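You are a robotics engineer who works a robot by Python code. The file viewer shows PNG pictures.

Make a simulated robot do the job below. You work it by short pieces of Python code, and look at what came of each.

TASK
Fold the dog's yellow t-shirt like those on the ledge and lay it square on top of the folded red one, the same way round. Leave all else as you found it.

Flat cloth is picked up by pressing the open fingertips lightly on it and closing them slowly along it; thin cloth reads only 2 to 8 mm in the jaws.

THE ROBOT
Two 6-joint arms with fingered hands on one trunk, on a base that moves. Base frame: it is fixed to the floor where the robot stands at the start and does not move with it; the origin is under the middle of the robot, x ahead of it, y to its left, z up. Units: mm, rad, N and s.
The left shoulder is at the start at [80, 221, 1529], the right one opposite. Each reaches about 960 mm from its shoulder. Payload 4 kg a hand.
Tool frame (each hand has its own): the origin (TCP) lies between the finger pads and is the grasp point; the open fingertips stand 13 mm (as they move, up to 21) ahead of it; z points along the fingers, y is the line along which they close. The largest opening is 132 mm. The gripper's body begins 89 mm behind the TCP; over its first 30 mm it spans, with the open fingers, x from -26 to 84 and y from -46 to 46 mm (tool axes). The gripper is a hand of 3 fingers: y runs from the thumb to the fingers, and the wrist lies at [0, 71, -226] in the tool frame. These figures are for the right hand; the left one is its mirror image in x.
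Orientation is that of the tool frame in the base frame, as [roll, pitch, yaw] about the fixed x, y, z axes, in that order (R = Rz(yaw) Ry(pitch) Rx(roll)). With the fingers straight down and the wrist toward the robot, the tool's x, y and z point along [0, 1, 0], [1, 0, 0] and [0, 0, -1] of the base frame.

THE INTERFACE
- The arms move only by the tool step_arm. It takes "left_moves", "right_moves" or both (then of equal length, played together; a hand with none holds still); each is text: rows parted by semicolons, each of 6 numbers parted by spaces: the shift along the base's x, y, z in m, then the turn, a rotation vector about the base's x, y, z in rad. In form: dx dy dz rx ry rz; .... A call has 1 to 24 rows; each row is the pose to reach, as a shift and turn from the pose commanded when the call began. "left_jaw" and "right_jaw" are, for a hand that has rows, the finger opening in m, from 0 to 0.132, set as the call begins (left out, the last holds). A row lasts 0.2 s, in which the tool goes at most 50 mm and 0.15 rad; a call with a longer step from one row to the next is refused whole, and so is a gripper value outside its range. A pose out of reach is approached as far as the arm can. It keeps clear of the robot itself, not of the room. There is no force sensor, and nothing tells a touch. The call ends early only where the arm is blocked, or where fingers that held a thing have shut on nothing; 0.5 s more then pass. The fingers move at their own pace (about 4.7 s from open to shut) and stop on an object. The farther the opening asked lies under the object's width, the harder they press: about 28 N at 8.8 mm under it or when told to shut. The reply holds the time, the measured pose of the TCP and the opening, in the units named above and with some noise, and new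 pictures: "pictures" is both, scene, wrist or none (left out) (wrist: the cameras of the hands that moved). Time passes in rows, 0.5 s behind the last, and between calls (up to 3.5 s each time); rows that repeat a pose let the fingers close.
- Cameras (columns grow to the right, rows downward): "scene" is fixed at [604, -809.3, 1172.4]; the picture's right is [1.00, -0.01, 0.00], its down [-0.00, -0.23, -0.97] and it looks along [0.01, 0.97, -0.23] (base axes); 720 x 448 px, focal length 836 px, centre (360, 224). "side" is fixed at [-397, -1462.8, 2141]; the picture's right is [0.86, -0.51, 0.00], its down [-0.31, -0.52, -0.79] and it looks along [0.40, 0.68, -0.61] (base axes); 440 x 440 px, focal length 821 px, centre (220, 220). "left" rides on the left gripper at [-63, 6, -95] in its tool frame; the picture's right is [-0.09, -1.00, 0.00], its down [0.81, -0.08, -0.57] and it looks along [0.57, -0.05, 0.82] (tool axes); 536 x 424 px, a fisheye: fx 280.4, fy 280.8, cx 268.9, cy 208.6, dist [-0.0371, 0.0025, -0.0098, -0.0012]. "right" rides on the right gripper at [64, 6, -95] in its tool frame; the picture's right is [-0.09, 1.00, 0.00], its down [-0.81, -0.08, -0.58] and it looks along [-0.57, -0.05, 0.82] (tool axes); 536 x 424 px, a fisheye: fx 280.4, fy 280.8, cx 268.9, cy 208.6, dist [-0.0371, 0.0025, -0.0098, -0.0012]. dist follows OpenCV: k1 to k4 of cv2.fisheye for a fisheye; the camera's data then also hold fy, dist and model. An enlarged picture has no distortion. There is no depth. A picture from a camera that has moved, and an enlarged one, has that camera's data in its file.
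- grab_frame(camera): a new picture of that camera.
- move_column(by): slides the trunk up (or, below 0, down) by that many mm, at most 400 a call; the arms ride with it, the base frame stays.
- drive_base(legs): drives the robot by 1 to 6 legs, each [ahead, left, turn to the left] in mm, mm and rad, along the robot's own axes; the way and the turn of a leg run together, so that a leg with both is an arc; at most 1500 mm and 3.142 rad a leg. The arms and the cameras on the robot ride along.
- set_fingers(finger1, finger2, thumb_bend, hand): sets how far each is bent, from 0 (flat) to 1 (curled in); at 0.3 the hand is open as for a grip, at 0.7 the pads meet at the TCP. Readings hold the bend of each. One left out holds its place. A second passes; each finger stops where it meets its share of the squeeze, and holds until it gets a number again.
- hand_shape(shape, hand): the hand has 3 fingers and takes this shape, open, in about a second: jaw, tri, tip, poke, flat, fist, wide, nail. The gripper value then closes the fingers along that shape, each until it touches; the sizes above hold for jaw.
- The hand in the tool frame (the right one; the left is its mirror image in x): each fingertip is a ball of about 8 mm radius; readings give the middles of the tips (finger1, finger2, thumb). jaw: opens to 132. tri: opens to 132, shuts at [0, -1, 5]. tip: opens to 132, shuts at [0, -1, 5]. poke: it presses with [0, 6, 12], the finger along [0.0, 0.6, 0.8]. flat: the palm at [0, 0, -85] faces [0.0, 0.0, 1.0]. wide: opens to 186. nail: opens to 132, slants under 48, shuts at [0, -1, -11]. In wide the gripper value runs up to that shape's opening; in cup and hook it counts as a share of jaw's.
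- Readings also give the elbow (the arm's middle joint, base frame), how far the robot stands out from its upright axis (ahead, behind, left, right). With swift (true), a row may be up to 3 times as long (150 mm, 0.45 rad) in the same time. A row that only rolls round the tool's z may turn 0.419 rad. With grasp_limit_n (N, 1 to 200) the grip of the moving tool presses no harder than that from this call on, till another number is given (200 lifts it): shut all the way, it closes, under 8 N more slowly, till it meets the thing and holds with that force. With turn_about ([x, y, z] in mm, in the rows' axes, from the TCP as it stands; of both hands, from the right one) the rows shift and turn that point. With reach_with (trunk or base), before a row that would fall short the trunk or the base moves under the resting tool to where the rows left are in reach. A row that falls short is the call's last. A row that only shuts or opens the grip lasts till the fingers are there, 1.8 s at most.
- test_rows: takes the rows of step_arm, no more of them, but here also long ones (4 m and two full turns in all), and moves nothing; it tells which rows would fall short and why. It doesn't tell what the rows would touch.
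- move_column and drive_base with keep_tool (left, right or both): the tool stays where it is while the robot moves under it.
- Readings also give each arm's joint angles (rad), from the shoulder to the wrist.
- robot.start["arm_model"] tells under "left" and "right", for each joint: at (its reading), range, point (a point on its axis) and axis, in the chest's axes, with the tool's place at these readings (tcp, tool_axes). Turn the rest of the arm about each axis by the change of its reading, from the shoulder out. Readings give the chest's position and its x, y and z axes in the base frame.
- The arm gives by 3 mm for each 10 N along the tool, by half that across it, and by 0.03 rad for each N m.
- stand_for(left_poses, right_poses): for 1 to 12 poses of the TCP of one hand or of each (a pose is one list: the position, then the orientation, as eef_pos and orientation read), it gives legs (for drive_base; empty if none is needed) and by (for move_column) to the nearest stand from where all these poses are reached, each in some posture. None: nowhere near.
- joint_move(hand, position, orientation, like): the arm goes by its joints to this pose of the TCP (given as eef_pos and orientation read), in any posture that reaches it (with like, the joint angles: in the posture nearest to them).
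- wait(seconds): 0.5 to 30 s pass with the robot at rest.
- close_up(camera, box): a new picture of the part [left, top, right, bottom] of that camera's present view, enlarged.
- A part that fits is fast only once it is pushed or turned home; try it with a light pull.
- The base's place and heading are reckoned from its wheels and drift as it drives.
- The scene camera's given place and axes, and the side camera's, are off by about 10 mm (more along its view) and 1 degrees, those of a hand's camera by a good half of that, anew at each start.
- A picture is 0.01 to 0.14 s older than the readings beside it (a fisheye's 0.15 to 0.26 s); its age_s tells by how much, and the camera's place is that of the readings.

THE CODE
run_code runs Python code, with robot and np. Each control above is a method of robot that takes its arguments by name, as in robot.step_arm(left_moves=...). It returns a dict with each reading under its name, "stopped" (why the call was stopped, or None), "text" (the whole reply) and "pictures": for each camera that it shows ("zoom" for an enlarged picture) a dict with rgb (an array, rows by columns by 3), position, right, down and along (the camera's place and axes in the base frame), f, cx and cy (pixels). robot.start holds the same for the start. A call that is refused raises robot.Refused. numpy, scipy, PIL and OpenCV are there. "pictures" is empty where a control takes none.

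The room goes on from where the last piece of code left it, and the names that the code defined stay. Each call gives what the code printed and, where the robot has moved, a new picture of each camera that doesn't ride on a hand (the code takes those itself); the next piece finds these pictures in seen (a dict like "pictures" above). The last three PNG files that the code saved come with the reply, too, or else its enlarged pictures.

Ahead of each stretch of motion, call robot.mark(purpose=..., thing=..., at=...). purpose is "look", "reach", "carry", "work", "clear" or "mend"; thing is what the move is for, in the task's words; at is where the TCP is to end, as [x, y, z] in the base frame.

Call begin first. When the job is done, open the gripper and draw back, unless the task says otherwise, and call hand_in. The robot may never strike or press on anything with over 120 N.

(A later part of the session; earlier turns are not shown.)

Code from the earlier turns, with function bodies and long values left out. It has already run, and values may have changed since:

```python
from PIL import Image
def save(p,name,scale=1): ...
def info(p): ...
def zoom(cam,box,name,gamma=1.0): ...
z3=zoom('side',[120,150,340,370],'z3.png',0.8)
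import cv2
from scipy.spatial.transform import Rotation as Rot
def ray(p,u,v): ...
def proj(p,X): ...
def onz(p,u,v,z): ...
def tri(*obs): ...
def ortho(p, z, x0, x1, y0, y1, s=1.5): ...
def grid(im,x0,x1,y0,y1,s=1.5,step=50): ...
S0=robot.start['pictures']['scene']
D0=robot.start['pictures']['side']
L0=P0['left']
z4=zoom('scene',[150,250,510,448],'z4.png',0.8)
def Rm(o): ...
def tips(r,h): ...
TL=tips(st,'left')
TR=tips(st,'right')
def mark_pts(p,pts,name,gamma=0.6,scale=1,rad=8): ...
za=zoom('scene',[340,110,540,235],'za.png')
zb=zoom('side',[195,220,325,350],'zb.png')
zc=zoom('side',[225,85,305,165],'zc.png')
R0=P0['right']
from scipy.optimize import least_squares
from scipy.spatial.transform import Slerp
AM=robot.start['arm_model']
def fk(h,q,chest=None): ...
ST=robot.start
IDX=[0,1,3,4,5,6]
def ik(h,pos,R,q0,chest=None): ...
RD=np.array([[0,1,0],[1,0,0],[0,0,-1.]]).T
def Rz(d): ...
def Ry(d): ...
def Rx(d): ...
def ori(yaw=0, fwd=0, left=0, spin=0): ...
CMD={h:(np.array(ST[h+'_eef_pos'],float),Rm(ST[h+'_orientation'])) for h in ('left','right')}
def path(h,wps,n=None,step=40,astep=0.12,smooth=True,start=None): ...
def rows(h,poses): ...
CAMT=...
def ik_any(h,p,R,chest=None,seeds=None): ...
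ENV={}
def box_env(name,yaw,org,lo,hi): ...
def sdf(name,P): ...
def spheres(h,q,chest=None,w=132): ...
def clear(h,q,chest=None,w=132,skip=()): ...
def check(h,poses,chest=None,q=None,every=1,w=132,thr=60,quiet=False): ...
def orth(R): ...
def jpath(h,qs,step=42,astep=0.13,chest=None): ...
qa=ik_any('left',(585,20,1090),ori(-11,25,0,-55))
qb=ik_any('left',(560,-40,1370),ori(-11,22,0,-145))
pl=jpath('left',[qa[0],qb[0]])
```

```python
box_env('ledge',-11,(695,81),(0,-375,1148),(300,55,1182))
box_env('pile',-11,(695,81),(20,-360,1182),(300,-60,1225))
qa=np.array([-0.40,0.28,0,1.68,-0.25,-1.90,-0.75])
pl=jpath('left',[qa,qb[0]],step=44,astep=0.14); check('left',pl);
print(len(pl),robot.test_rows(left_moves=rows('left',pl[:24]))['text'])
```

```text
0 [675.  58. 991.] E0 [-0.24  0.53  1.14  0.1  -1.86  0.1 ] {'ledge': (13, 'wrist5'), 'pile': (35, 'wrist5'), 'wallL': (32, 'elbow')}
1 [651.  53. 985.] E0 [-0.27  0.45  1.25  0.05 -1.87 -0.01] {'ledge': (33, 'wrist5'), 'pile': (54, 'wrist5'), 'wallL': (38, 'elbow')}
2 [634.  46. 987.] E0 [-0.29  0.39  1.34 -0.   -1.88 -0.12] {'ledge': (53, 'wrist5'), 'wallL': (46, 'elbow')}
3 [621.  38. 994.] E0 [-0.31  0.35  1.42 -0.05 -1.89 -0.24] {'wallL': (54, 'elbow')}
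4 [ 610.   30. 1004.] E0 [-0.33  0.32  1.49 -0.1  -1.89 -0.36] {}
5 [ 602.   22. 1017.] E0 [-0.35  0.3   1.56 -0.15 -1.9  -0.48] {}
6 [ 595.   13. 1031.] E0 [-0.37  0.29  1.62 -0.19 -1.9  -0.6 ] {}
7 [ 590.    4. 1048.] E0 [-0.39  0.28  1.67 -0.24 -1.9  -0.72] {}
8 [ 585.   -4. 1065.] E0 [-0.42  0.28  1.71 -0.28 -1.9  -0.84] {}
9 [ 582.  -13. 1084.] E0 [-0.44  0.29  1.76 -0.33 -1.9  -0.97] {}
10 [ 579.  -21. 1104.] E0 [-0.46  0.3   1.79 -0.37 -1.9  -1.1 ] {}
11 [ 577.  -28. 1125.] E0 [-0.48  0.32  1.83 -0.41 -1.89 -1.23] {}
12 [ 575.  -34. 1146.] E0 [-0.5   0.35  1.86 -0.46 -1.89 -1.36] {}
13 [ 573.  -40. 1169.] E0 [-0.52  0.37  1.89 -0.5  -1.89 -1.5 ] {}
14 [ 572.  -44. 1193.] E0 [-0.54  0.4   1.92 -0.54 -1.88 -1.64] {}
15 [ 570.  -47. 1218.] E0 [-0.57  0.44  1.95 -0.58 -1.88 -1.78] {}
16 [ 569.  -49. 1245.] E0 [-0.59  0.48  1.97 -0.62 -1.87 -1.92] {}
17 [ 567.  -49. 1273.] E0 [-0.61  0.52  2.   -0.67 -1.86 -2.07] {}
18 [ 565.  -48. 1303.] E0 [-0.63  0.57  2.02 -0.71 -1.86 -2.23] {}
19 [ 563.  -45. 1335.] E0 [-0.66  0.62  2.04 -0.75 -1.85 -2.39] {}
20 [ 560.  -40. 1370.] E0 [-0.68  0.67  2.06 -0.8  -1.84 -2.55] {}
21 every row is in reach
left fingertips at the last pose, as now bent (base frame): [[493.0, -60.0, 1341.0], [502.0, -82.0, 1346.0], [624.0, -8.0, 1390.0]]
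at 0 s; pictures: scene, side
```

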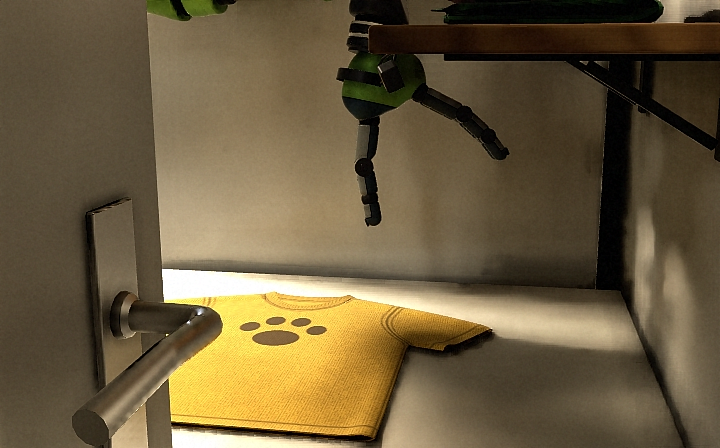

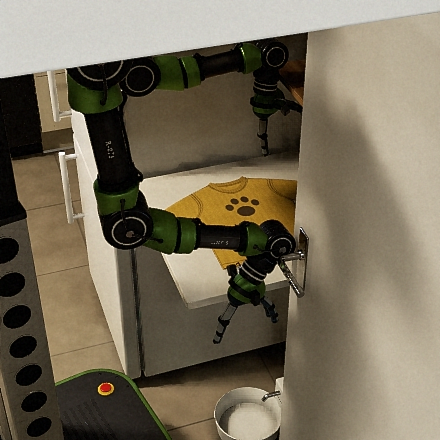

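```python
LOG=[]
def upd(r):
    global ST
    ST={**ST,**{k:v for k,v in r.items() if k not in('pictures',)}}
def brief(r):
    print('t',r.get('clock'),'stopped',r['stopped'])
    for h in('left','right'):
        if h+'_eef_pos' in r: print(' ',h,r[h+'_eef_pos'],'cmd',CMD[h][0].round(1),'w',r[h+'_width'],'q',np.array(r[h+'_joint angles'])[IDX].round(2),'rot err',np.round(Rot.from_matrix(Rm(r[h+'_orientation'])@CMD[h][1].T).as_rotvec(),3))
    print('  chest',r.get('chest position'))
def go(left=None,right=None,lj=None,rj=None,quiet=False,**kw):
    a={}
    if left is not None and right is not None:
        n=max(len(left),len(right)); left=list(left)+[left[-1]]*(n-len(left)); right=list(right)+[right[-1]]*(n-len(right))
    if left is not None: a['left_moves']=rows('left',left)
    if right is not None: a['right_moves']=rows('right',right)
    if lj is not None: a['left_jaw']=lj/1000
    if rj is not None: a['right_jaw']=rj/1000
    r=robot.step_arm(**a,**kw); upd(r)
    for h,pl in(('left',left),('right',right)):
        if pl is not None:
            CMD[h]=(np.array(pl[-1][0],float),orth(pl[-1][1]))
            if r['stopped']: CMD[h]=(np.array(r[h+'_eef_pos'],float),Rm(r[h+'_orientation']))
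    if r['stopped']: print(r['text'])
    if not quiet: brief(r)
    return r
def snap(*cams):
    out={}
    for c in cams:
        r=robot.grab_frame(camera=c); p=dict(r['pictures'][c]); p['cam']=c; p['st']=dict(ST); out[c]=p; LOG.append(p); p['id']=len(LOG)-1
        print('snap',c,p['id'])
    return out
def show(p,name,scale=2,gamma=0.7):
    a=(255*(np.asarray(p['rgb'])/255.)**gamma).astype('uint8')
    Image.fromarray(cv2.resize(a,None,fx=scale,fy=scale,interpolation=cv2.INTER_CUBIC)).save(name)
robot.mark(purpose='look',thing='folded shirts on the ledge',at=[560,-40,1370])
r=go(left=pl[:16])
A=snap('left','scene','side'); show(A['left'],'a.png')
```

```text
t 4.7 stopped None
  left [569.4, -47.1, 1219.2] cmd [ 570.1  -47.  1218.4] w 132.0 q [-0.57  0.44  1.96 -0.58 -1.89 -1.78] rot err [0.    0.006 0.004]
  right [346.1, -318.0, 801.5] cmd [ 346.1 -318.   801.7] w 132.0 q [ 0.28 -0.03  1.34 -0.19 -1.98 -0.3 ] rot err [0. 0. 0.]
  chest [3.2, -1.2, 1528.5]
snap left 0
snap scene 1
snap side 2
at 5 s; pictures: scene, side, a.png
```

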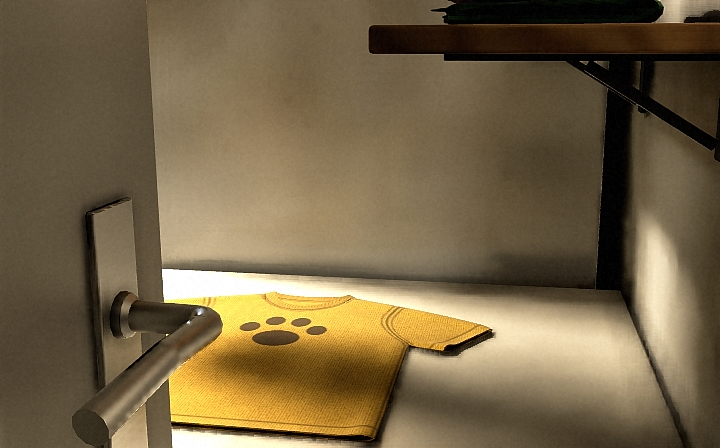

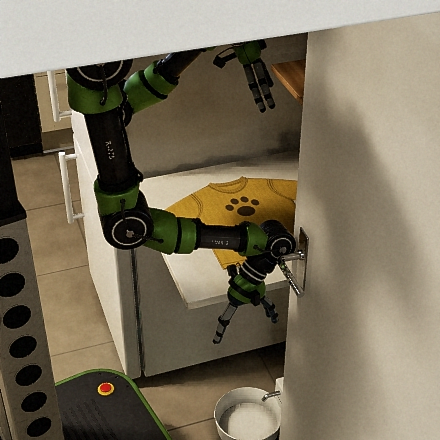

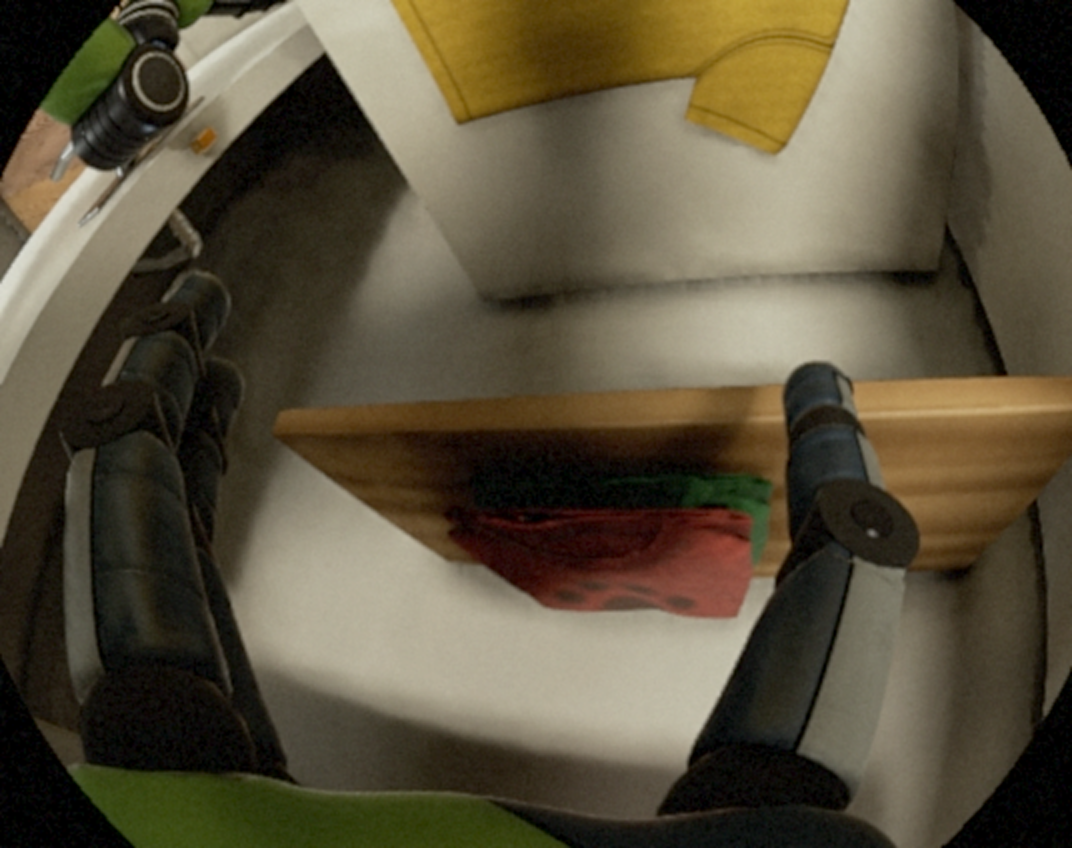

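```python
p=A['left']
for z in (1205,1220):
  print([onz(p,u/2,v/2,z).round().tolist() for u,v in [(448,515),(750,513),(738,615),(550,607)]])
print([onz(p,u/2,v/2,1178).round().tolist() for u,v in [(275,433),(1060,412),(965,570),(450,560)]])
zz=zoom('left',[200,215,410,325],'z1.png',0.55)
for pos,o in [((640,-50,1370),(-11,15,0,-135)),((660,-60,1370),(-11,10,0,-140)),((660,-60,1370),(-11,15,-10,-120)),((660,-60,1370),(-11,15,10,-130)),((660,-60,1360),(-11,10,0,-150)),((680,-60,1360),(-11,20,0,-130))]:
    R=ori(*o); qs=ik_any('left',pos,R)
    c=np.array(pos)+R@CAMT['left'][0]
    cam=dict(p,position=c,right=R@np.array([-0.09,-1,0]),down=R@np.array([0.81,-0.08,-0.57]),along=R@CAMT['left'][1])
    print(pos,o,[q[IDX].round(2) for q in qs],c.round(),(2*proj(cam,np.array([[660,-170,1215],[680,-30,1215],[830,-60,1215],[810,-200,1215]]))).round().tolist())
```

```text
[[654.0, -147.0, 1205.0], [669.0, -25.0, 1205.0], [841.0, -66.0, 1205.0], [821.0, -194.0, 1205.0]]
[[620.0, -114.0, 1220.0], [632.0, -17.0, 1220.0], [768.0, -50.0, 1220.0], [753.0, -151.0, 1220.0]]
[[609.0, -239.0, 1178.0], [682.0, 106.0, 1178.0], [890.0, 95.0, 1178.0], [800.0, -276.0, 1178.0]]
z1.png (536, 536, 3) {'position': [491.9, 12.5, 1277.2], 'right': [0.515, 0.8401, -0.1706], 'down': [0.5026, -0.1346, 0.854], 'along': [0.6944, -0.5255, -0.4915], 'f': 614.4, 'cx': 165.4, 'cy': 108.2, 'age_s': 0.202}
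(640, -50, 1370) (-11, 15, 0, -135) [array([-0.59,  0.87,  1.66, -0.77, -1.85, -2.38])] [ 577.    3. 1449.] [[375.0, 352.0], [577.0, 169.0], [720.0, 352.0], [549.0, 469.0]]
(660, -60, 1370) (-11, 10, 0, -140) [array([-0.57,  0.95,  1.51, -0.68, -1.83, -2.43])] [ 609.   -5. 1456.] [[383.0, 352.0], [571.0, 147.0], [746.0, 340.0], [576.0, 477.0]]
(660, -60, 1370) (-11, 15, -10, -120) [array([-0.53,  0.93,  1.56, -0.66, -1.95, -2.09])] [ 591.   -3. 1441.] [[378.0, 241.0], [641.0, 117.0], [728.0, 349.0], [519.0, 412.0]]
(660, -60, 1370) (-11, 15, 10, -130) [array([-0.65,  0.94,  1.46, -0.98, -1.81, -2.3 ])] [ 589.  -27. 1453.] [[295.0, 355.0], [515.0, 162.0], [651.0, 364.0], [473.0, 493.0]]
(660, -60, 1360) (-11, 10, 0, -150) [array([-0.56,  0.91,  1.56, -0.59, -1.76, -2.55])] [6.180e+02 1.000e+00 1.447e+03] [[410.0, 385.0], [562.0, 147.0], [778.0, 316.0], [627.0, 480.0]]
(680, -60, 1360) (-11, 20, 0, -130) [array([-0.58,  0.89,  1.55, -0.79, -1.74, -2.21])] [ 607.   -9. 1431.] [[286.0, 287.0], [520.0, 84.0], [673.0, 304.0], [478.0, 426.0]]
at 5 s; pictures: z1.png
```

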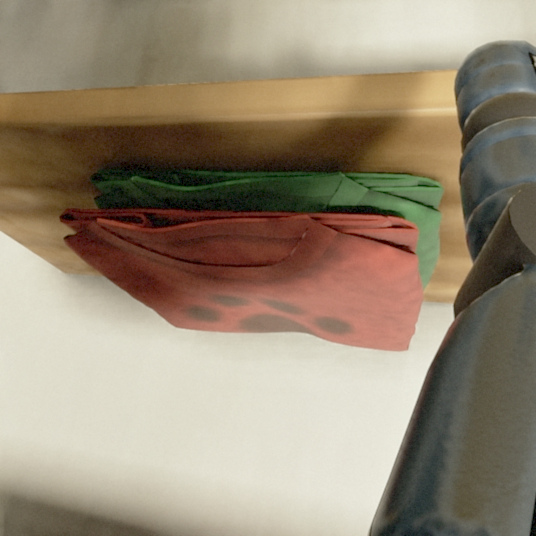

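```python
pl=path('left',[((600,-55,1300),ori(-11,20,0,-122)),((665,-65,1365),ori(-11,12,0,-135))],step=42)
check('left',pl)
robot.mark(purpose='look',thing='folded red shirt on the ledge',at=[665,-65,1365])
r=go(left=pl)
B1=snap('left'); show(B1['left'],'a.png')
zB=zoom('left',[150,50,390,260],'z1.png',0.6)
```

```text
0 [ 574.  -49. 1242.] E0 [-0.6   0.5   1.93 -0.68 -1.9  -1.88] {}
1 [ 582.  -51. 1265.] E0 [-0.63  0.57  1.88 -0.78 -1.9  -1.97] {}
2 [ 594.  -54. 1289.] E0 [-0.66  0.64  1.82 -0.87 -1.89 -2.06] {}
3 [ 610.  -57. 1314.] E0 [-0.65  0.72  1.75 -0.87 -1.87 -2.16] {}
4 [ 634.  -61. 1339.] E0 [-0.62  0.82  1.64 -0.81 -1.86 -2.26] {}
5 [ 665.  -65. 1365.] E0 [-0.58  0.94  1.49 -0.73 -1.82 -2.33] {}
clock: 6.3
left_eef_pos: [612.0, -57.1, 1318.6]
left_orientation: [-2.967, -0.239, -0.845]
left_width: 132.0
left_shape: jaw
left_bend: [0.3, 0.3, 0.3]
left_fingertips: [[-11.8, 73.5, 5.5], [11.6, 74.5, 4.6], [0.2, -74.7, 3.9]]
left_joint angles: [-0.644, 0.738, 0.0, 1.74, -0.857, -1.881, -2.196]
left_elbow: [304.0, 53.0, 1277.0]
right_eef_pos: [345.7, -317.6, 801.9]
right_orientation: [-3.14, -0.002, 1.571]
right_width: 132.0
right_shape: jaw
right_bend: [0.3, 0.3, 0.3]
right_fingertips: [[12.2, 73.8, 4.5], [-12.5, 73.8, 5.1], [-0.2, -75.2, 3.9]]
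right_joint angles: [0.281, -0.024, 0.0, 1.333, -0.194, -1.983, -0.297]
right_elbow: [108.0, -229.0, 1153.0]
left joints allow a turn about the tool's z of: [0.873, -0.175]
trunk travel left (down, up): [-781.0, 59.0]
robot x, y, heading: [-0.9, -4.1, 0.0]
stands out: [680.0, 290.0, 320.0, 370.0]
chest position: [1.1, -0.5, 1528.6]
chest axes: [[1.0, 0.0001, -0.0007], [-0.0001, 1.0, 0.0004], [0.0007, -0.0004, 1.0]]
stopped in row 6 (left hand): the arm was blocked; the commanded pose is now the measured one
t 6.3 stopped stopped in row 6 (left hand): the arm was blocked; the commanded pose is now the measured one
  left [612.0, -57.1, 1318.6] cmd [ 612.   -57.1 1318.6] w 132.0 q [-0.64  0.74  1.74 -0.86 -1.88 -2.2 ] rot err [0. 0. 0.]
  right [345.7, -317.6, 801.9] cmd [ 346.1 -318.   801.7] w 132.0 q [ 0.28 -0.02  1.33 -0.19 -1.98 -0.3 ] rot err [0. 0. 0.]
  chest [1.1, -0.5, 1528.6]
snap left 3
z1.png (536, 536, 3) {'position': [540.5, -9.6, 1393.2], 'right': [0.6457, 0.7494, 0.1468], 'down': [0.4157, -0.5061, 0.7556], 'along': [0.6405, -0.4269, -0.6384], 'f': 502.6, 'cx': 264.9, 'cy': 394.7, 'age_s': 0.208}
at 6 s; pictures: scene, side, a.png, z1.png
```

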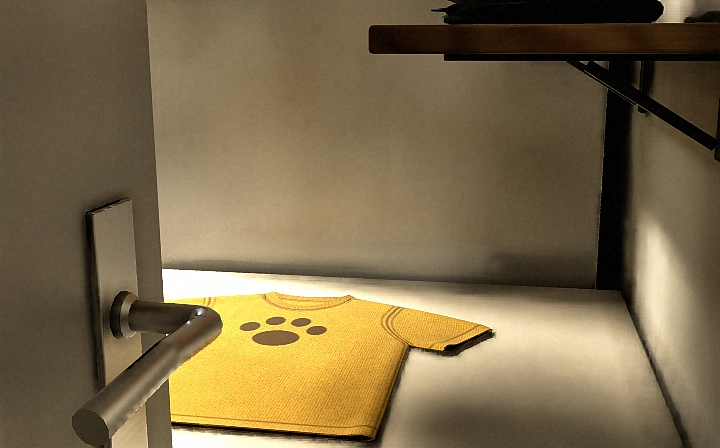

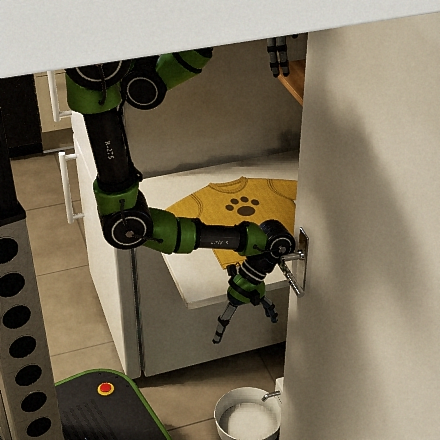

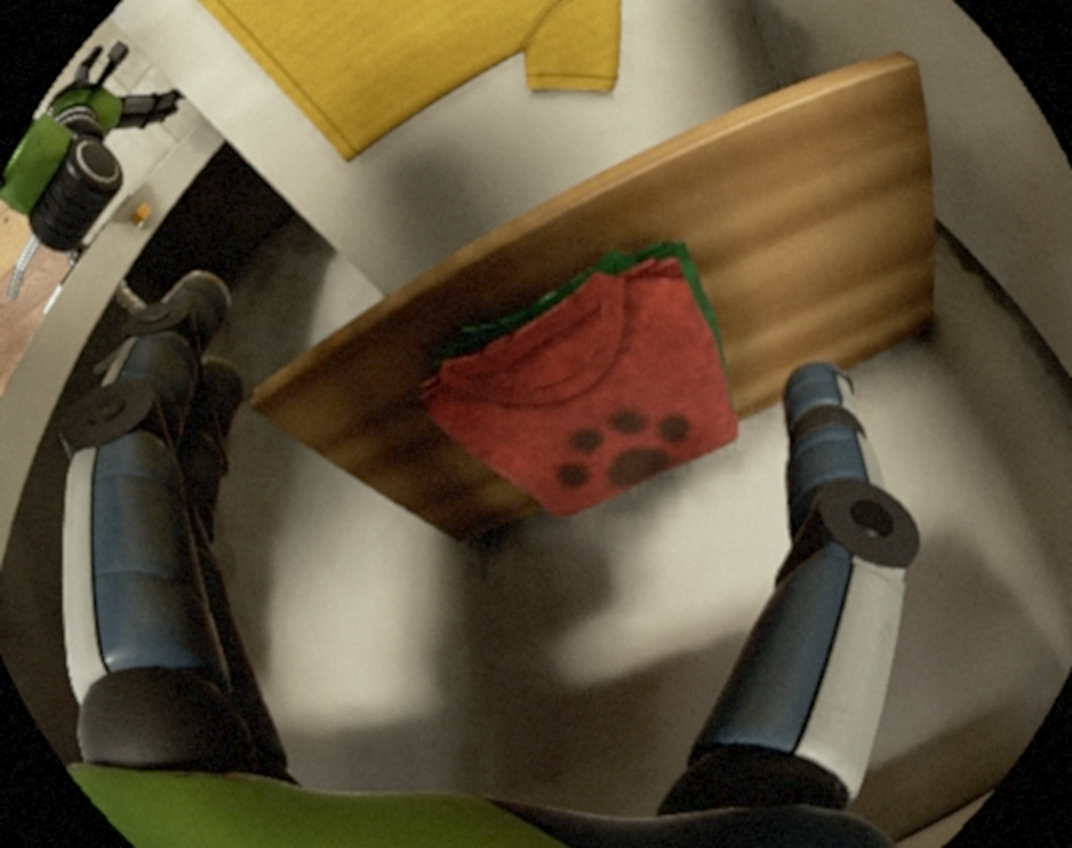

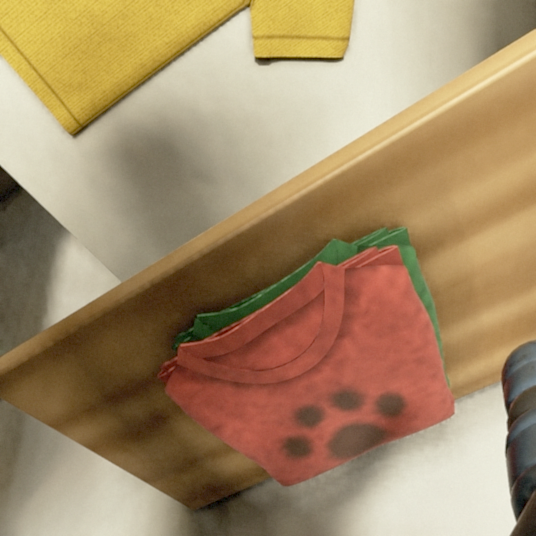

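```python
def virt(p,fwd,up=(0,0,1),f=350,W=900,H=700,gamma=0.5):
    a=np.array(fwd,float);a/=np.linalg.norm(a); r=np.cross(a,up);r/=np.linalg.norm(r); d=np.cross(a,r)
    U,V=np.meshgrid(np.arange(W),np.arange(H)); D=a+((U-W/2)/f)[...,None]*r+((V-H/2)/f)[...,None]*d
    uv=proj(p,np.array(p['position'])+D*100).astype('float32')
    im=cv2.remap(np.asarray(p['rgb']).astype('uint8'),uv[...,0],uv[...,1],cv2.INTER_CUBIC)
    im=(255*(im/255.)**gamma).astype('uint8')
    return dict(rgb=im,position=p['position'],right=r,down=d,along=a,f=f,cx=W/2,cy=H/2)
v1=virt(B1['left'],(0.9,-0.45,-0.15)); v0=virt(A['left'],(0.9,-0.45,-0.15))
save(v1,'a.png'); save(v0,'b.png')
for q in ([-0.62,0.82,0,1.64,-0.81,-1.86,-2.26],[-0.58,0.94,0,1.49,-0.73,-1.82,-2.33],ST['left_joint angles']):
    print(fk('left',q)[2][[3,4,5,6]].round().tolist())
zs=zoom('side',[0,0,440,150],'c.png',0.6)
```

```text
[[322.0, 47.0, 1301.0], [402.0, -10.0, 1362.0], [521.0, -95.0, 1543.0], [568.0, -69.0, 1499.0]]
[[350.0, 43.0, 1339.0], [433.0, -12.0, 1397.0], [560.0, -95.0, 1574.0], [607.0, -72.0, 1527.0]]
[[302.0, 53.0, 1277.0], [380.0, -6.0, 1340.0], [494.0, -91.0, 1524.0], [541.0, -64.0, 1480.0]]
c.png (440, 440, 3) {'position': [-397.0, -1462.8, 2141.0], 'right': [0.8601, -0.5101, 0.0], 'down': [-0.3107, -0.5239, -0.7931], 'along': [0.4046, 0.6821, -0.6091], 'f': 821.1, 'cx': 220.0, 'cy': 220.0, 'age_s': 0.033}
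at 6 s; pictures: a.png, b.png, c.png
```

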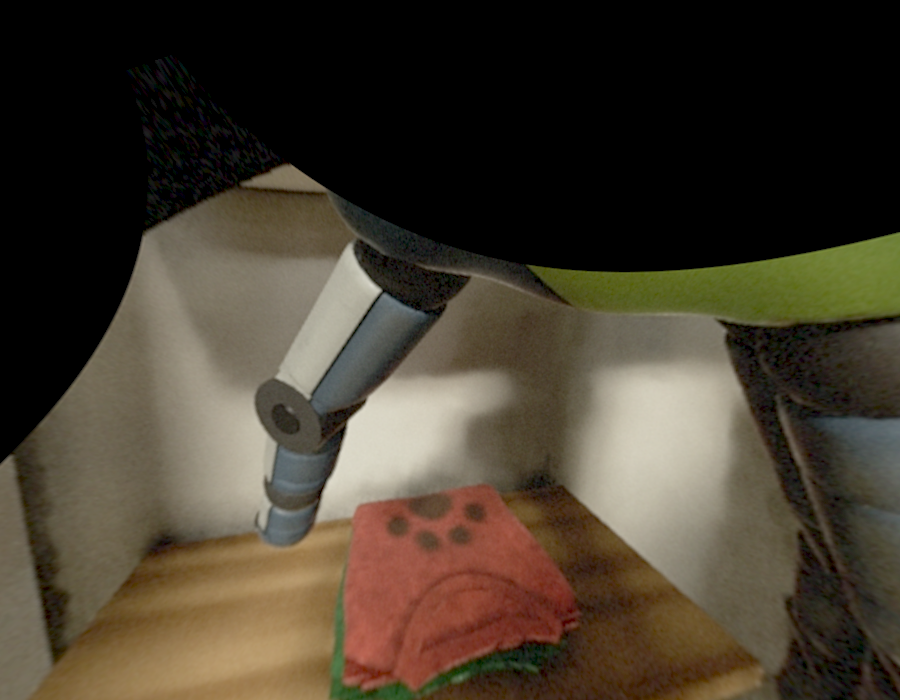

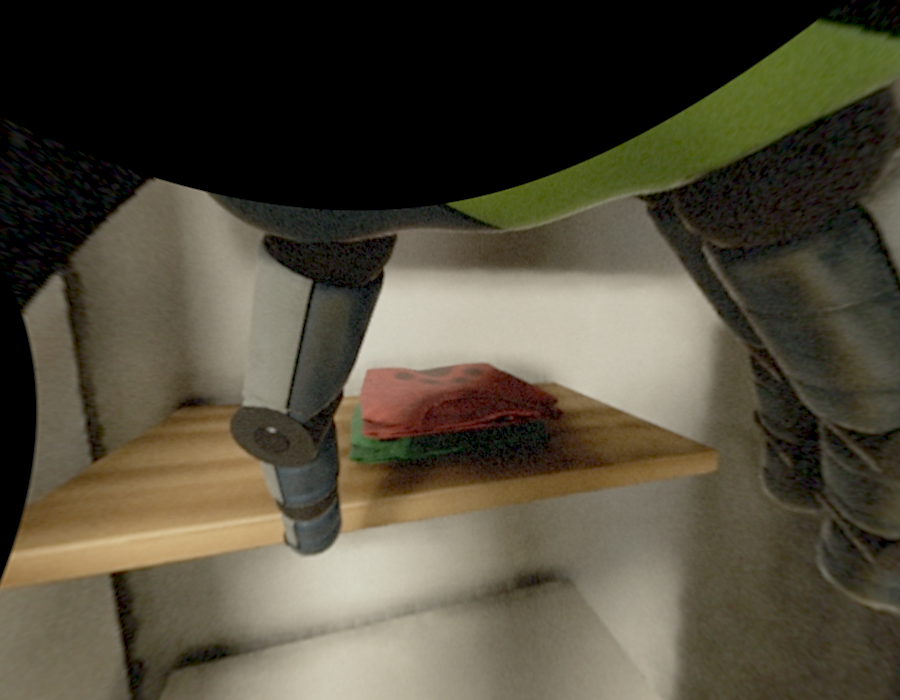

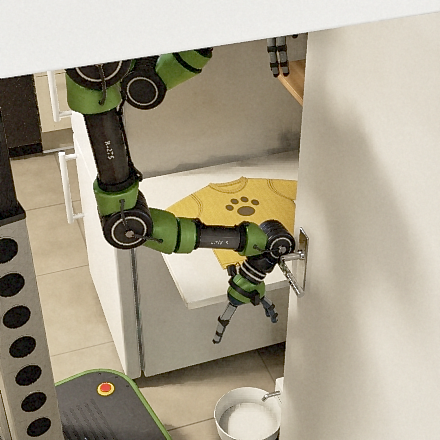

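```python
box_env('cab',-11,(575,-70),(0,-400,1475),(400,320,2200))
def zoom(cam,box,name=None,gamma=1.0,scale=1):
    r=robot.close_up(camera=cam,box=box); p=dict(r['pictures']['zoom']); p['cam']=cam; p['st']=dict(ST); LOG.append(p); p['id']=len(LOG)-1
    if name: show(p,name,scale,gamma)
    print('zoom',cam,p['id'],name); return p
zB1=zoom('left',[205,105,375,275],'a.png',0.6,2)
zB2=zoom('left',[150,0,330,110],'b.png',0.7,2)
zS=zoom('scene',[360,0,480,75],'c.png',0.45,1)
```

```text
zoom left 4 a.png
zoom left 5 b.png
zoom scene 6 c.png
at 6 s; pictures: a.png, b.png, c.png
```

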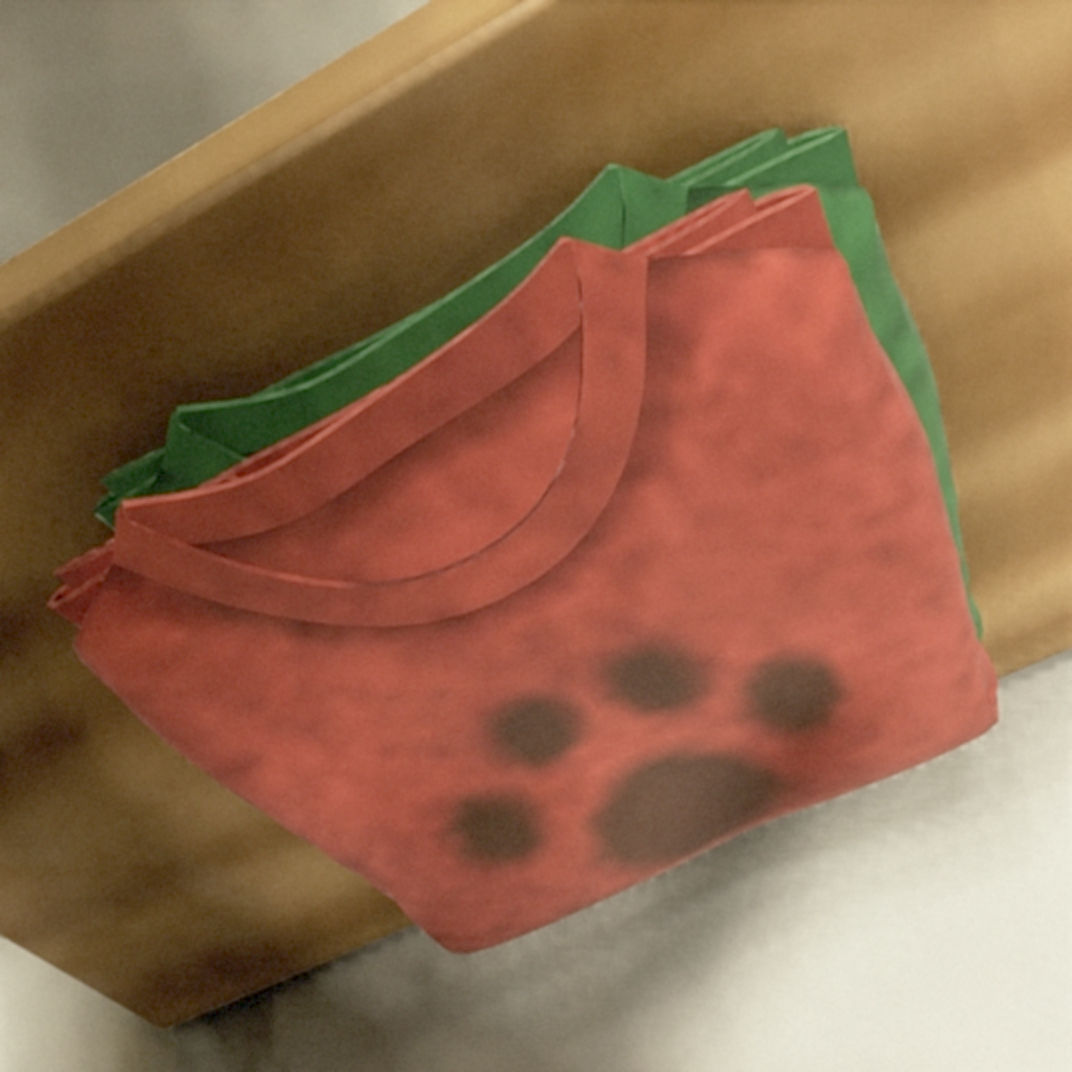

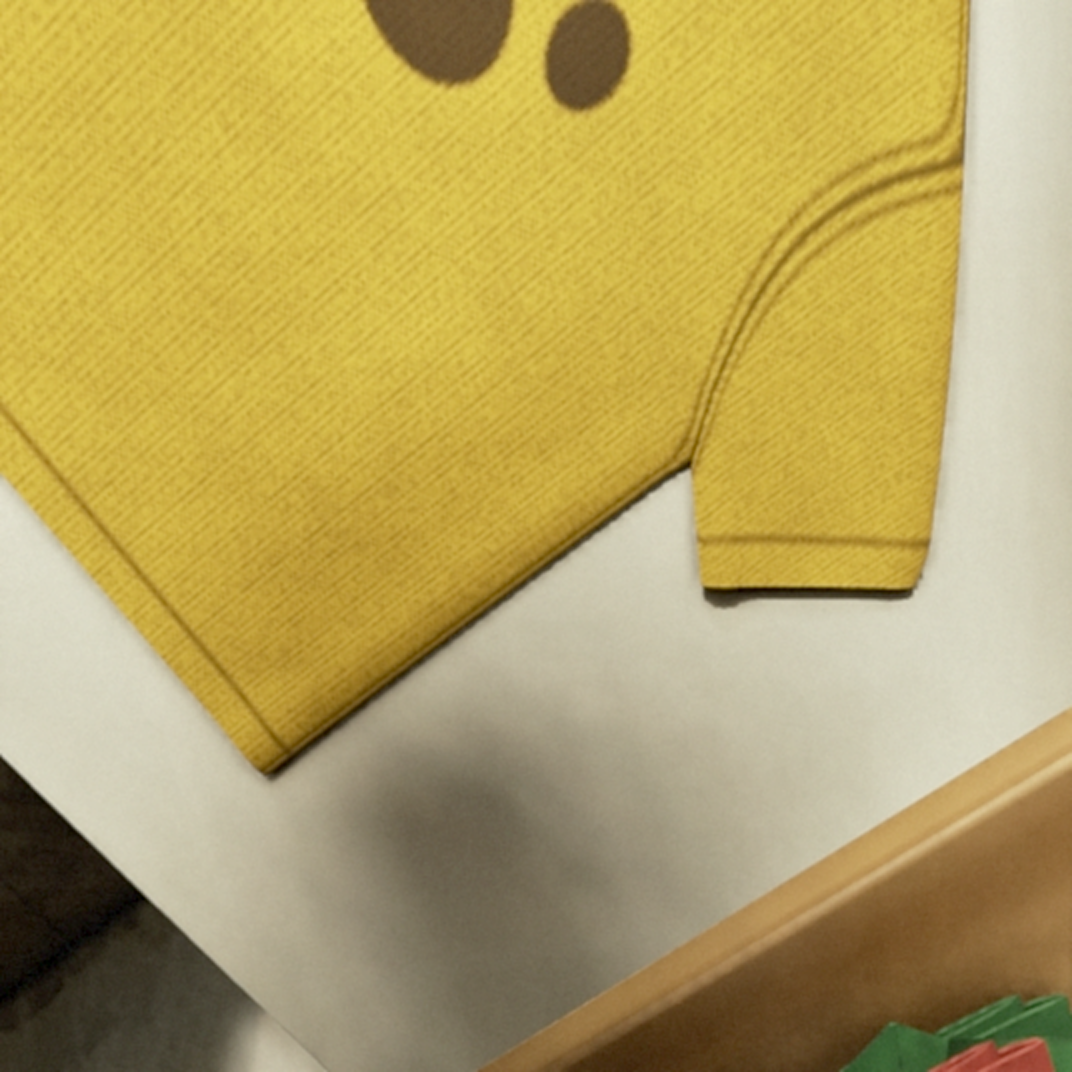

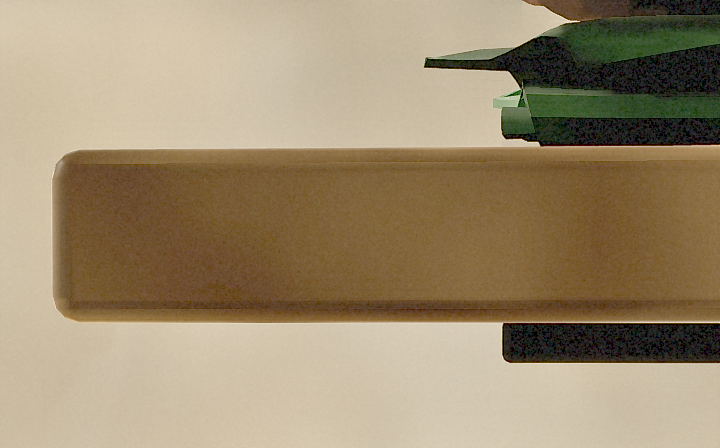

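```python
zl1=zoom('left',[60,120,150,210]); zl2=zoom('left',[365,160,455,250])
zr1=zoom('right',[385,120,475,210]); zr2=zoom('right',[85,160,175,250])
TL1=tips(ST,'left');TR1=tips(ST,'right')
Image.fromarray(np.hstack([mark_pts(zl1,TL1,None,0.5),mark_pts(zl2,TL1,None,0.5)])).save('a.png')
Image.fromarray(np.hstack([mark_pts(zr1,TR1,None,0.5),mark_pts(zr2,TR1,None,0.5)])).save('b.png')
zd=zoom('side',[160,150,330,320],'c.png',0.8,2)
```

```text
zoom left 7 None
zoom left 8 None
zoom right 9 None
zoom right 10 None
zoom side 11 c.png
at 6 s; pictures: a.png, b.png, c.png
```

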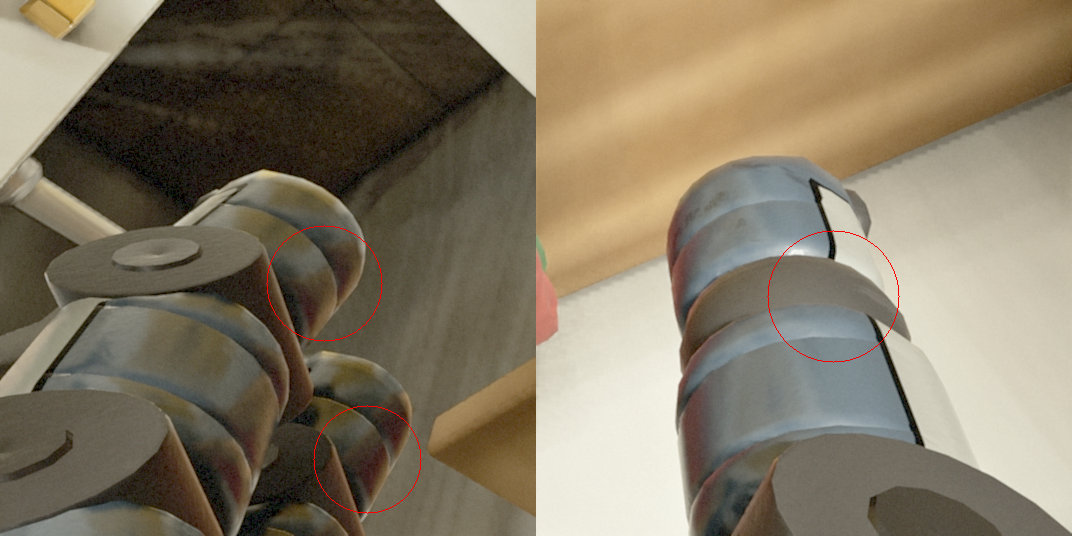

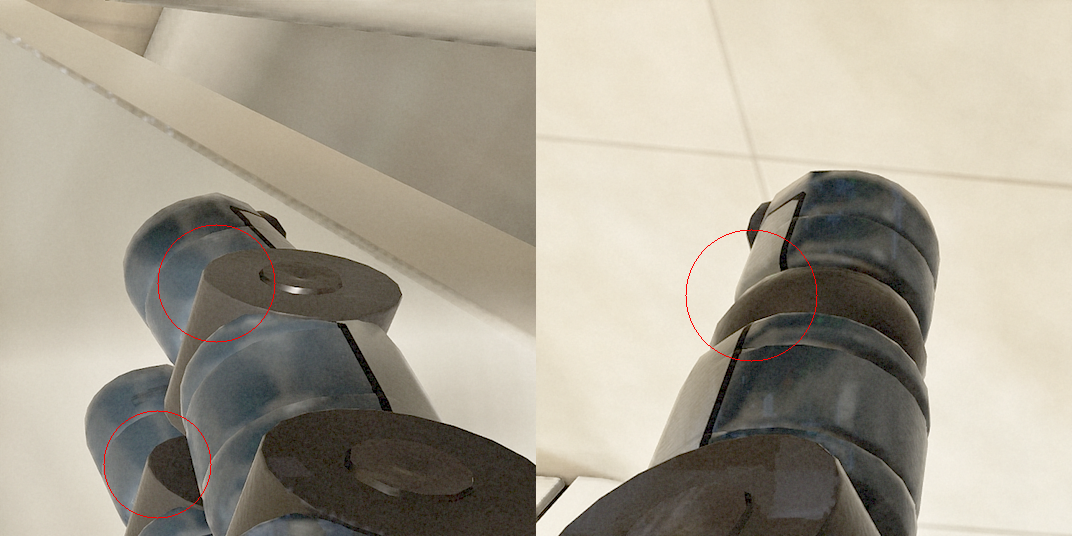

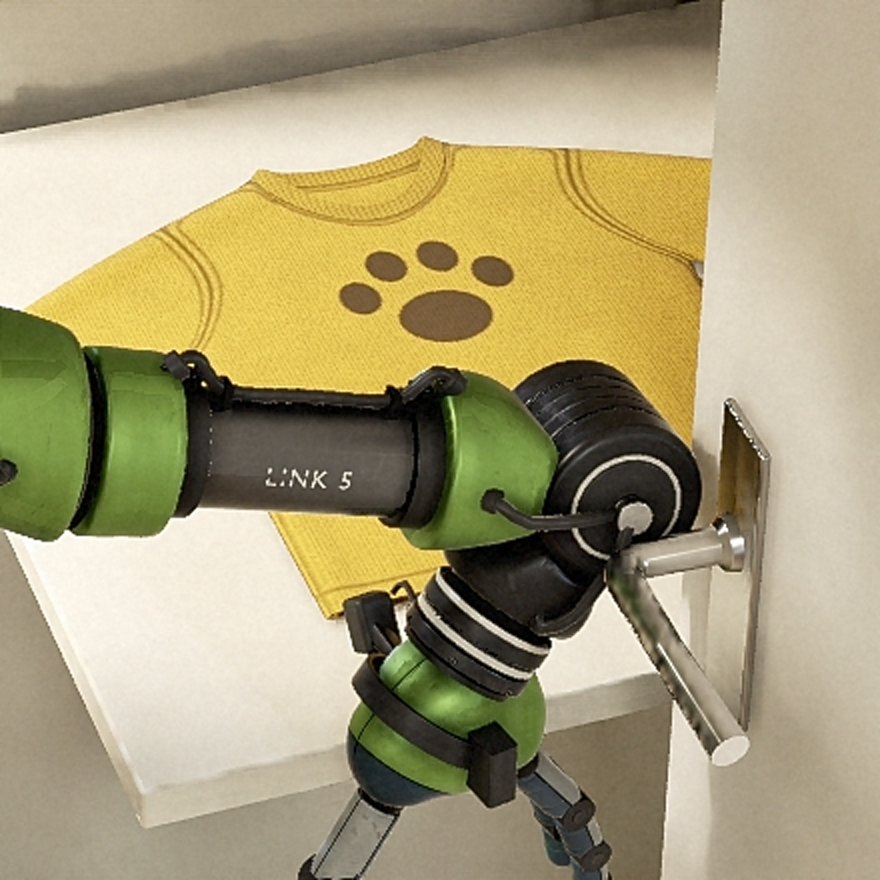

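```python
def tag(p,cam,st): p=dict(p); p['cam']=cam; p['st']=st; return p
st0=robot.start
S0=tag(S0,'scene',st0);D0=tag(D0,'side',st0);L0=tag(L0,'left',st0);R0=tag(R0,'right',st0)
z3=tag(z3,'side',st0);z4=tag(z4,'scene',st0);za=tag(za,'scene',st0);zb=tag(zb,'side',st0);zc=tag(zc,'side',st0);zz=tag(zz,'left',A['left']['st'])
CAL={c:np.zeros(6) for c in('left','right','scene','side')}
def cor(p,cal=None):
    c=(cal or CAL)[p['cam']]; q=dict(p)
    F=Rm(p['st'][p['cam']+'_orientation']) if p['cam'] in('left','right') else np.eye(3)
    dR=Rot.from_rotvec(F@c[3:]).as_matrix()
    q['position']=np.array(p['position'])+F@c[:3]
    for k in('right','down','along'): q[k]=dR@np.array(p[k])
    return q
OBS=[];KN=[]
def ob(p,sc,sig,**pts):
    for n,(u,v) in pts.items(): OBS.append((n,p,(u+.5)/sc-.5,(v+.5)/sc-.5,sig))
def kn(p,X,u,v,sigmm=1.5): KN.append((np.array(X),p,u,v,sigmm))
ob(zB2,2,1.5,hemR=(268,773),pitR=(692,461),slvRlo=(705,588),slvRtip=(914,590),toe4=(588,54),shR=(962,158))
ob(A['left'],2,1.0,hemR=(459,123),pitR=(696,77),slvRlo=(687,119),slvRtip=(777,154),shR=(834,44),ledRF=(274,433))
ob(A['left'],2,3.0,cFL=(938,270),cFR=(483,297),ledRB=(450,560),ledLB=(965,570))
ob(B1['left'],2,1.5,ledRF=(251,403)); ob(B1['left'],2,3,ledRB=(462,541),ledLB=(932,332),ledLF=(914,62))
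ob(L0,2,1.0,slvRtip=(573,132),slvRlo=(714,30),pitR=(786,84),shR=(729,343),pad=(1046,244),toe4=(965,252),toe3=(982,322),toe2=(1023,355),neckL=(948,557))
ob(L0,2,3,cFL=(312,332))
ob(z4,1,1.5,pad=(251,228),toe1=(200,205),toe2=(251,194),toe3=(302,196),toe4=(333,213))
ob(z4,1,3,slvRtip=(683,211),slvRlo=(594,243),pitR=(518,241),hemR=(445,428),neckL=(248,135),neckR=(402,143),shR=(497,166))
ob(S0,1,2,cFL=(620,291)); ob(zS,1,8,ledRF=(56,152))
ob(zd,2,0.8,pad=(446,315),toe1=(360,298),toe2=(386,266),toe3=(437,256),toe4=(492,271))
ob(zd,2,1.5,neckL=(259,170),neckR=(425,137),shR=(567,149))
ob(D0,1,1.5,ledLF=(272,65))
ob(zz,1,2,rcolR=(96,219),rcolL=(309,214),rhemL=(417,224),rhemR=(60,219),rt1=(203,313),rt2=(229,300),rt3=(283,307),rt4=(333,326))
ob(zz,1,4,rfarL=(408,350),rfarR=(177,327))
ob(zB1,2,2,rcolR=(122,503),rcolL=(563,238),rhemL=(815,187),rhemR=(48,604),rt1=(496,828),rt2=(535,729),rt3=(656,677),rt4=(793,692))
ob(zB1,2,4,rfarL=(997,720),rfarR=(460,952))
kn(zl1,TL1[0],297,238);kn(zl1,TL1[1],350,414);kn(zl2,TL1[2],226,240,2)
kn(zr1,TR1[0],192,262);kn(zr1,TR1[1],148,428);kn(zr2,TR1[2],314,256,2)
kn(za,TL[2],124,390);kn(za,TL[0],577,155)
kn(zb,TR[2],73,407);kn(zb,TR[1],270,338);kn(zb,TR[0],248,318,2.5);kn(zc,TL[2],227,376)
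PT={}
def ba(verbose=True):
    names=sorted({o[0] for o in OBS}); names=[n for n in names if sum(o[0]==n for o in OBS)>1]
    X0=[tri(*[(cor(o[1]),o[2],o[3]) for o in OBS if o[0]==n])[0] for n in names]; cams=list(CAL)
    def f(x,ret=False):
        cal={c:x[6*i:6*i+6]*np.r_[1,1,1,.001,.001,.001] for i,c in enumerate(cams)}; X=dict(zip(names,x[24:].reshape(-1,3))); r=[];cache={};lab=[]
        def C(p):
            if id(p) not in cache: cache[id(p)]=cor(p,cal)
            return cache[id(p)]
        for n,p,u,v,s in OBS:
            if n in X:
                q=C(p); d=np.linalg.norm(X[n]-q['position']); s2=np.hypot(s,0.7*p['f']/d)
                r+=list((proj(q,X[n][None])[0]-(u,v))/s2); lab+=[(n,p['cam'])]*2
        for Xk,p,u,v,s in KN:
            q=C(p); d=np.linalg.norm(Xk-q['position']); r+=list((proj(q,Xk[None])[0]-(u,v))/(s*p['f']/d)); lab+=[('known',p['cam'])]*2
        if ret: return cal,X,[(l,round(e,1)) for l,e in zip(lab,r) if abs(e)>2]
        for c in cams:
            k=0.55 if c in('left','right') else 1
            r+=list(cal[c][:3]/(8*k))+list(cal[c][3:]/(0.013*k))
        return np.array(r)
    x0=np.r_[np.concatenate([CAL[c]*np.r_[1,1,1,1e3,1e3,1e3] for c in cams]),np.ravel(X0)]
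    s=least_squares(f,x0,loss='soft_l1',f_scale=2); cal,X,bad=f(s.x,True); CAL.update(cal); PT.update(X)
    sd=np.sqrt(np.diag(np.linalg.inv(s.jac.T@s.jac)))[24:].reshape(-1,3)
    if verbose:
        for c in cams: print(c,cal[c][:3].round(1),np.degrees(cal[c][3:]).round(2))
        for n,d in zip(names,sd): print(n,X[n].round(1),d.round(1))
        print(bad,s.cost)
ba()
```

```text
left [ 2.6 -5.5 -6.5] [0.13 0.15 0.38]
right [  2.2  -3.5 -10.1] [ 0.05 -0.03  0.11]
scene [ 0.8  0.3 -1.7] [-0.15 -0.19 -0.9 ]
side [-1.   1.8  0.5] [ 0.37 -0.21 -0.  ]
cFL [948.6 151.4 860. ] [3.7 4.9 3.6]
hemR [ 632.  -229.4  867.5] [1.4 1.5 2. ]
ledLB [ 940.8  107.1 1174.3] [21.9  6.6  9.3]
ledLF [ 717.1  152.9 1169.4] [ 8.4 10.2  9.8]
ledRB [ 847.6 -314.6 1170.6] [19.5 19.  10.8]
ledRF [ 625.4 -266.2 1171.8] [1.7 3.5 1.9]
neckL [528.4 154.7 860.8] [1.3 2.  2.1]
neckR [621.4 138.  860.2] [2.  4.4 2.9]
pad [542.5  -8.8 863.9] [1.  1.3 1.4]
pitR [675.7 -32.5 865.4] [0.9 1.  1.9]
rcolL [ 690.9  -59.7 1200.9] [2.  1.1 1.8]
rcolR [ 674.  -141.3 1205.7] [2.  1.8 1.8]
rfarL [ 850.7  -64.1 1212.9] [7.2 2.1 3.4]
rfarR [ 826.9 -194.  1213.1] [7.6 5.  3.9]
rhemL [ 716.2  -28.2 1196.2] [2.2 0.9 1.8]
rhemR [ 684.5 -172.1 1200.1] [2.2 2.2 2. ]
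rt1 [ 794.  -157.1 1212. ] [3.7 2.2 2.1]
rt2 [ 775.8 -132.2 1209.4] [3.3 1.9 2. ]
rt3 [ 780.6 -105.4 1210.7] [3.3 1.6 1.9]
rt4 [ 804.7  -88.7 1213. ] [3.6 1.5 1.9]
shR [677.7  85.6 863.6] [0.9 1.1 2. ]
slvRlo [708.  -53.  870.7] [1. 1. 2.]
slvRtip [766.2   5.7 866.4] [1.2 0.9 2. ]
toe1 [513.1  26.9 863.2] [1.2 2.4 1.8]
toe2 [538.9  43.5 863.3] [1.  1.4 1.5]
toe3 [566.3  37.7 863.6] [0.9 1.3 1.4]
toe4 [583.3  11.8 863.7] [0.8 1.  1.3]
[] 17.77112240430383
at 6 s; pictures: none, as the robot has not moved
```

```python
YAW=-10.8; ORG=np.array([540.,-30,0])
RM=Rz(YAW)
def W(u,v,z): return ORG+RM@np.array([u,v,z],float)
def U(X): return (np.asarray(X,float)-ORG)@RM
def top(p,z,u0,u1,v0,v1,s=2,gamma=0.7,step=50,g=True):
    p=cor(p); us=np.arange(u0,u1,1/s); vs=np.arange(v1,v0,-1/s); A_,B_=np.meshgrid(us,vs)
    X=np.stack([A_,B_,np.full_like(A_,z)],-1)@RM.T+ORG
    uv=proj(p,X).astype('float32'); im=cv2.remap(np.asarray(p['rgb']).astype('uint8'),uv[...,0],uv[...,1],cv2.INTER_CUBIC)
    im=(255*(im/255.)**gamma).astype('uint8')
    return grid(im,u0,u1,v0,v1,s,step) if g else im
def sv(im,name): Image.fromarray(im).save(name)
def pz(p,u,v,z,sc=1): return U(onz(cor(p),(u+.5)/sc-.5,(v+.5)/sc-.5,z)).round(1)
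for n in PT: print(n,U(PT[n]).round())
sv(top(zB1,1207,130,370,-170,90,3.5,0.6,20),'a.png')
sv(np.hstack([top(zd,863,-330,300,-300,300,1.3),top(B1['left'],863,-200,430,-300,300,1.3)]),'b.png')
print('hemL',pz(zd,331,617,865,2),'counter corner',pz(zd,143,792,860,2),pz(zd,8,535,860,2),pz(zd,660,675,860,2),'back',pz(zd,0,133,860,2),pz(zd,700,3,860,2))
print('slvL',pz(z3,92,117,864))
print('door',[U(onz(cor(R0),uv[0]/2,uv[1]/2,8)).round() for uv in [(612,146),(535,548),(566,390)]])
print('latch',U(tri((cor(A['left']),204/2,141/2),(cor(B1['left']),140/2,212/2))[0]))
print('door edge rays'); 
for z in (900,1100): print(pz(S0,160,250,z) ,pz(zd,700,300,z,2))
for h in('left','right'): print(h,U(fk(h,ST[h+'_joint angles'])[2]).round().tolist())
```

```text
cFL [367. 255. 860.]
hemR [ 128. -179.  867.]
ledLB [ 368.  210. 1174.]
ledLF [ 140.  213. 1169.]
ledRB [ 355. -222. 1171.]
ledRF [ 128. -216. 1172.]
neckL [-46. 179. 861.]
neckR [ 48. 180. 860.]
pad [ -2.  21. 864.]
pitR [134.  23. 865.]
rcolL [ 1.540e+02 -1.000e+00  1.201e+03]
rcolR [ 152.  -84. 1206.]
rfarL [ 312.   25. 1213.]
rfarR [ 313. -107. 1213.]
rhemL [ 173.   35. 1196.]
rhemR [ 169. -112. 1200.]
rt1 [ 273.  -77. 1212.]
rt2 [ 251.  -56. 1209.]
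rt3 [ 250.  -29. 1211.]
rt4 [ 271.   -8. 1213.]
shR [114. 139. 864.]
slvRlo [169.   9. 871.]
slvRtip [215.  77. 866.]
toe1 [-37.  51. 863.]
toe2 [-15.  72. 863.]
toe3 [ 13.  71. 864.]
toe4 [ 35.  49. 864.]
hemL [-137.2 -180.2  865. ] counter corner [-253.8 -257.9  860. ] [-258.7  -66.5  860. ] [  -8.1 -263.9  860. ] back [-165.2  261.7  860. ] [242.5 253.2 860. ]
slvL [-195.7  102.3  864. ]
door [array([ -20., -352.,    8.]), array([  -58., -1263.,     8.]), array([ -40., -814.,    8.])]
latch [  -2.50501341 -281.45472977 1013.7       ]
door edge rays
[-195.7  199.   900. ] [102.7 -54.8 900. ]
[ 103.7 -504.4 1100. ] [ -19.1 -300.7 1100. ]
left [[-502.0, 160.0, 1632.0], [-502.0, 160.0, 1529.0], [-434.0, 127.0, 1446.0], [-249.0, 37.0, 1277.0], [-162.0, -6.0, 1340.0], [-34.0, -69.0, 1524.0], [7.0, -33.0, 1480.0]]
right [[-419.0, -274.0, 1633.0], [-419.0, -274.0, 1529.0], [-421.0, -274.0, 1416.0], [-389.0, -276.0, 1153.0], [-294.0, -285.0, 1088.0], [-70.0, -306.0, 1029.0], [-114.0, -314.0, 975.0]]
at 6 s; pictures: a.png, b.png
```

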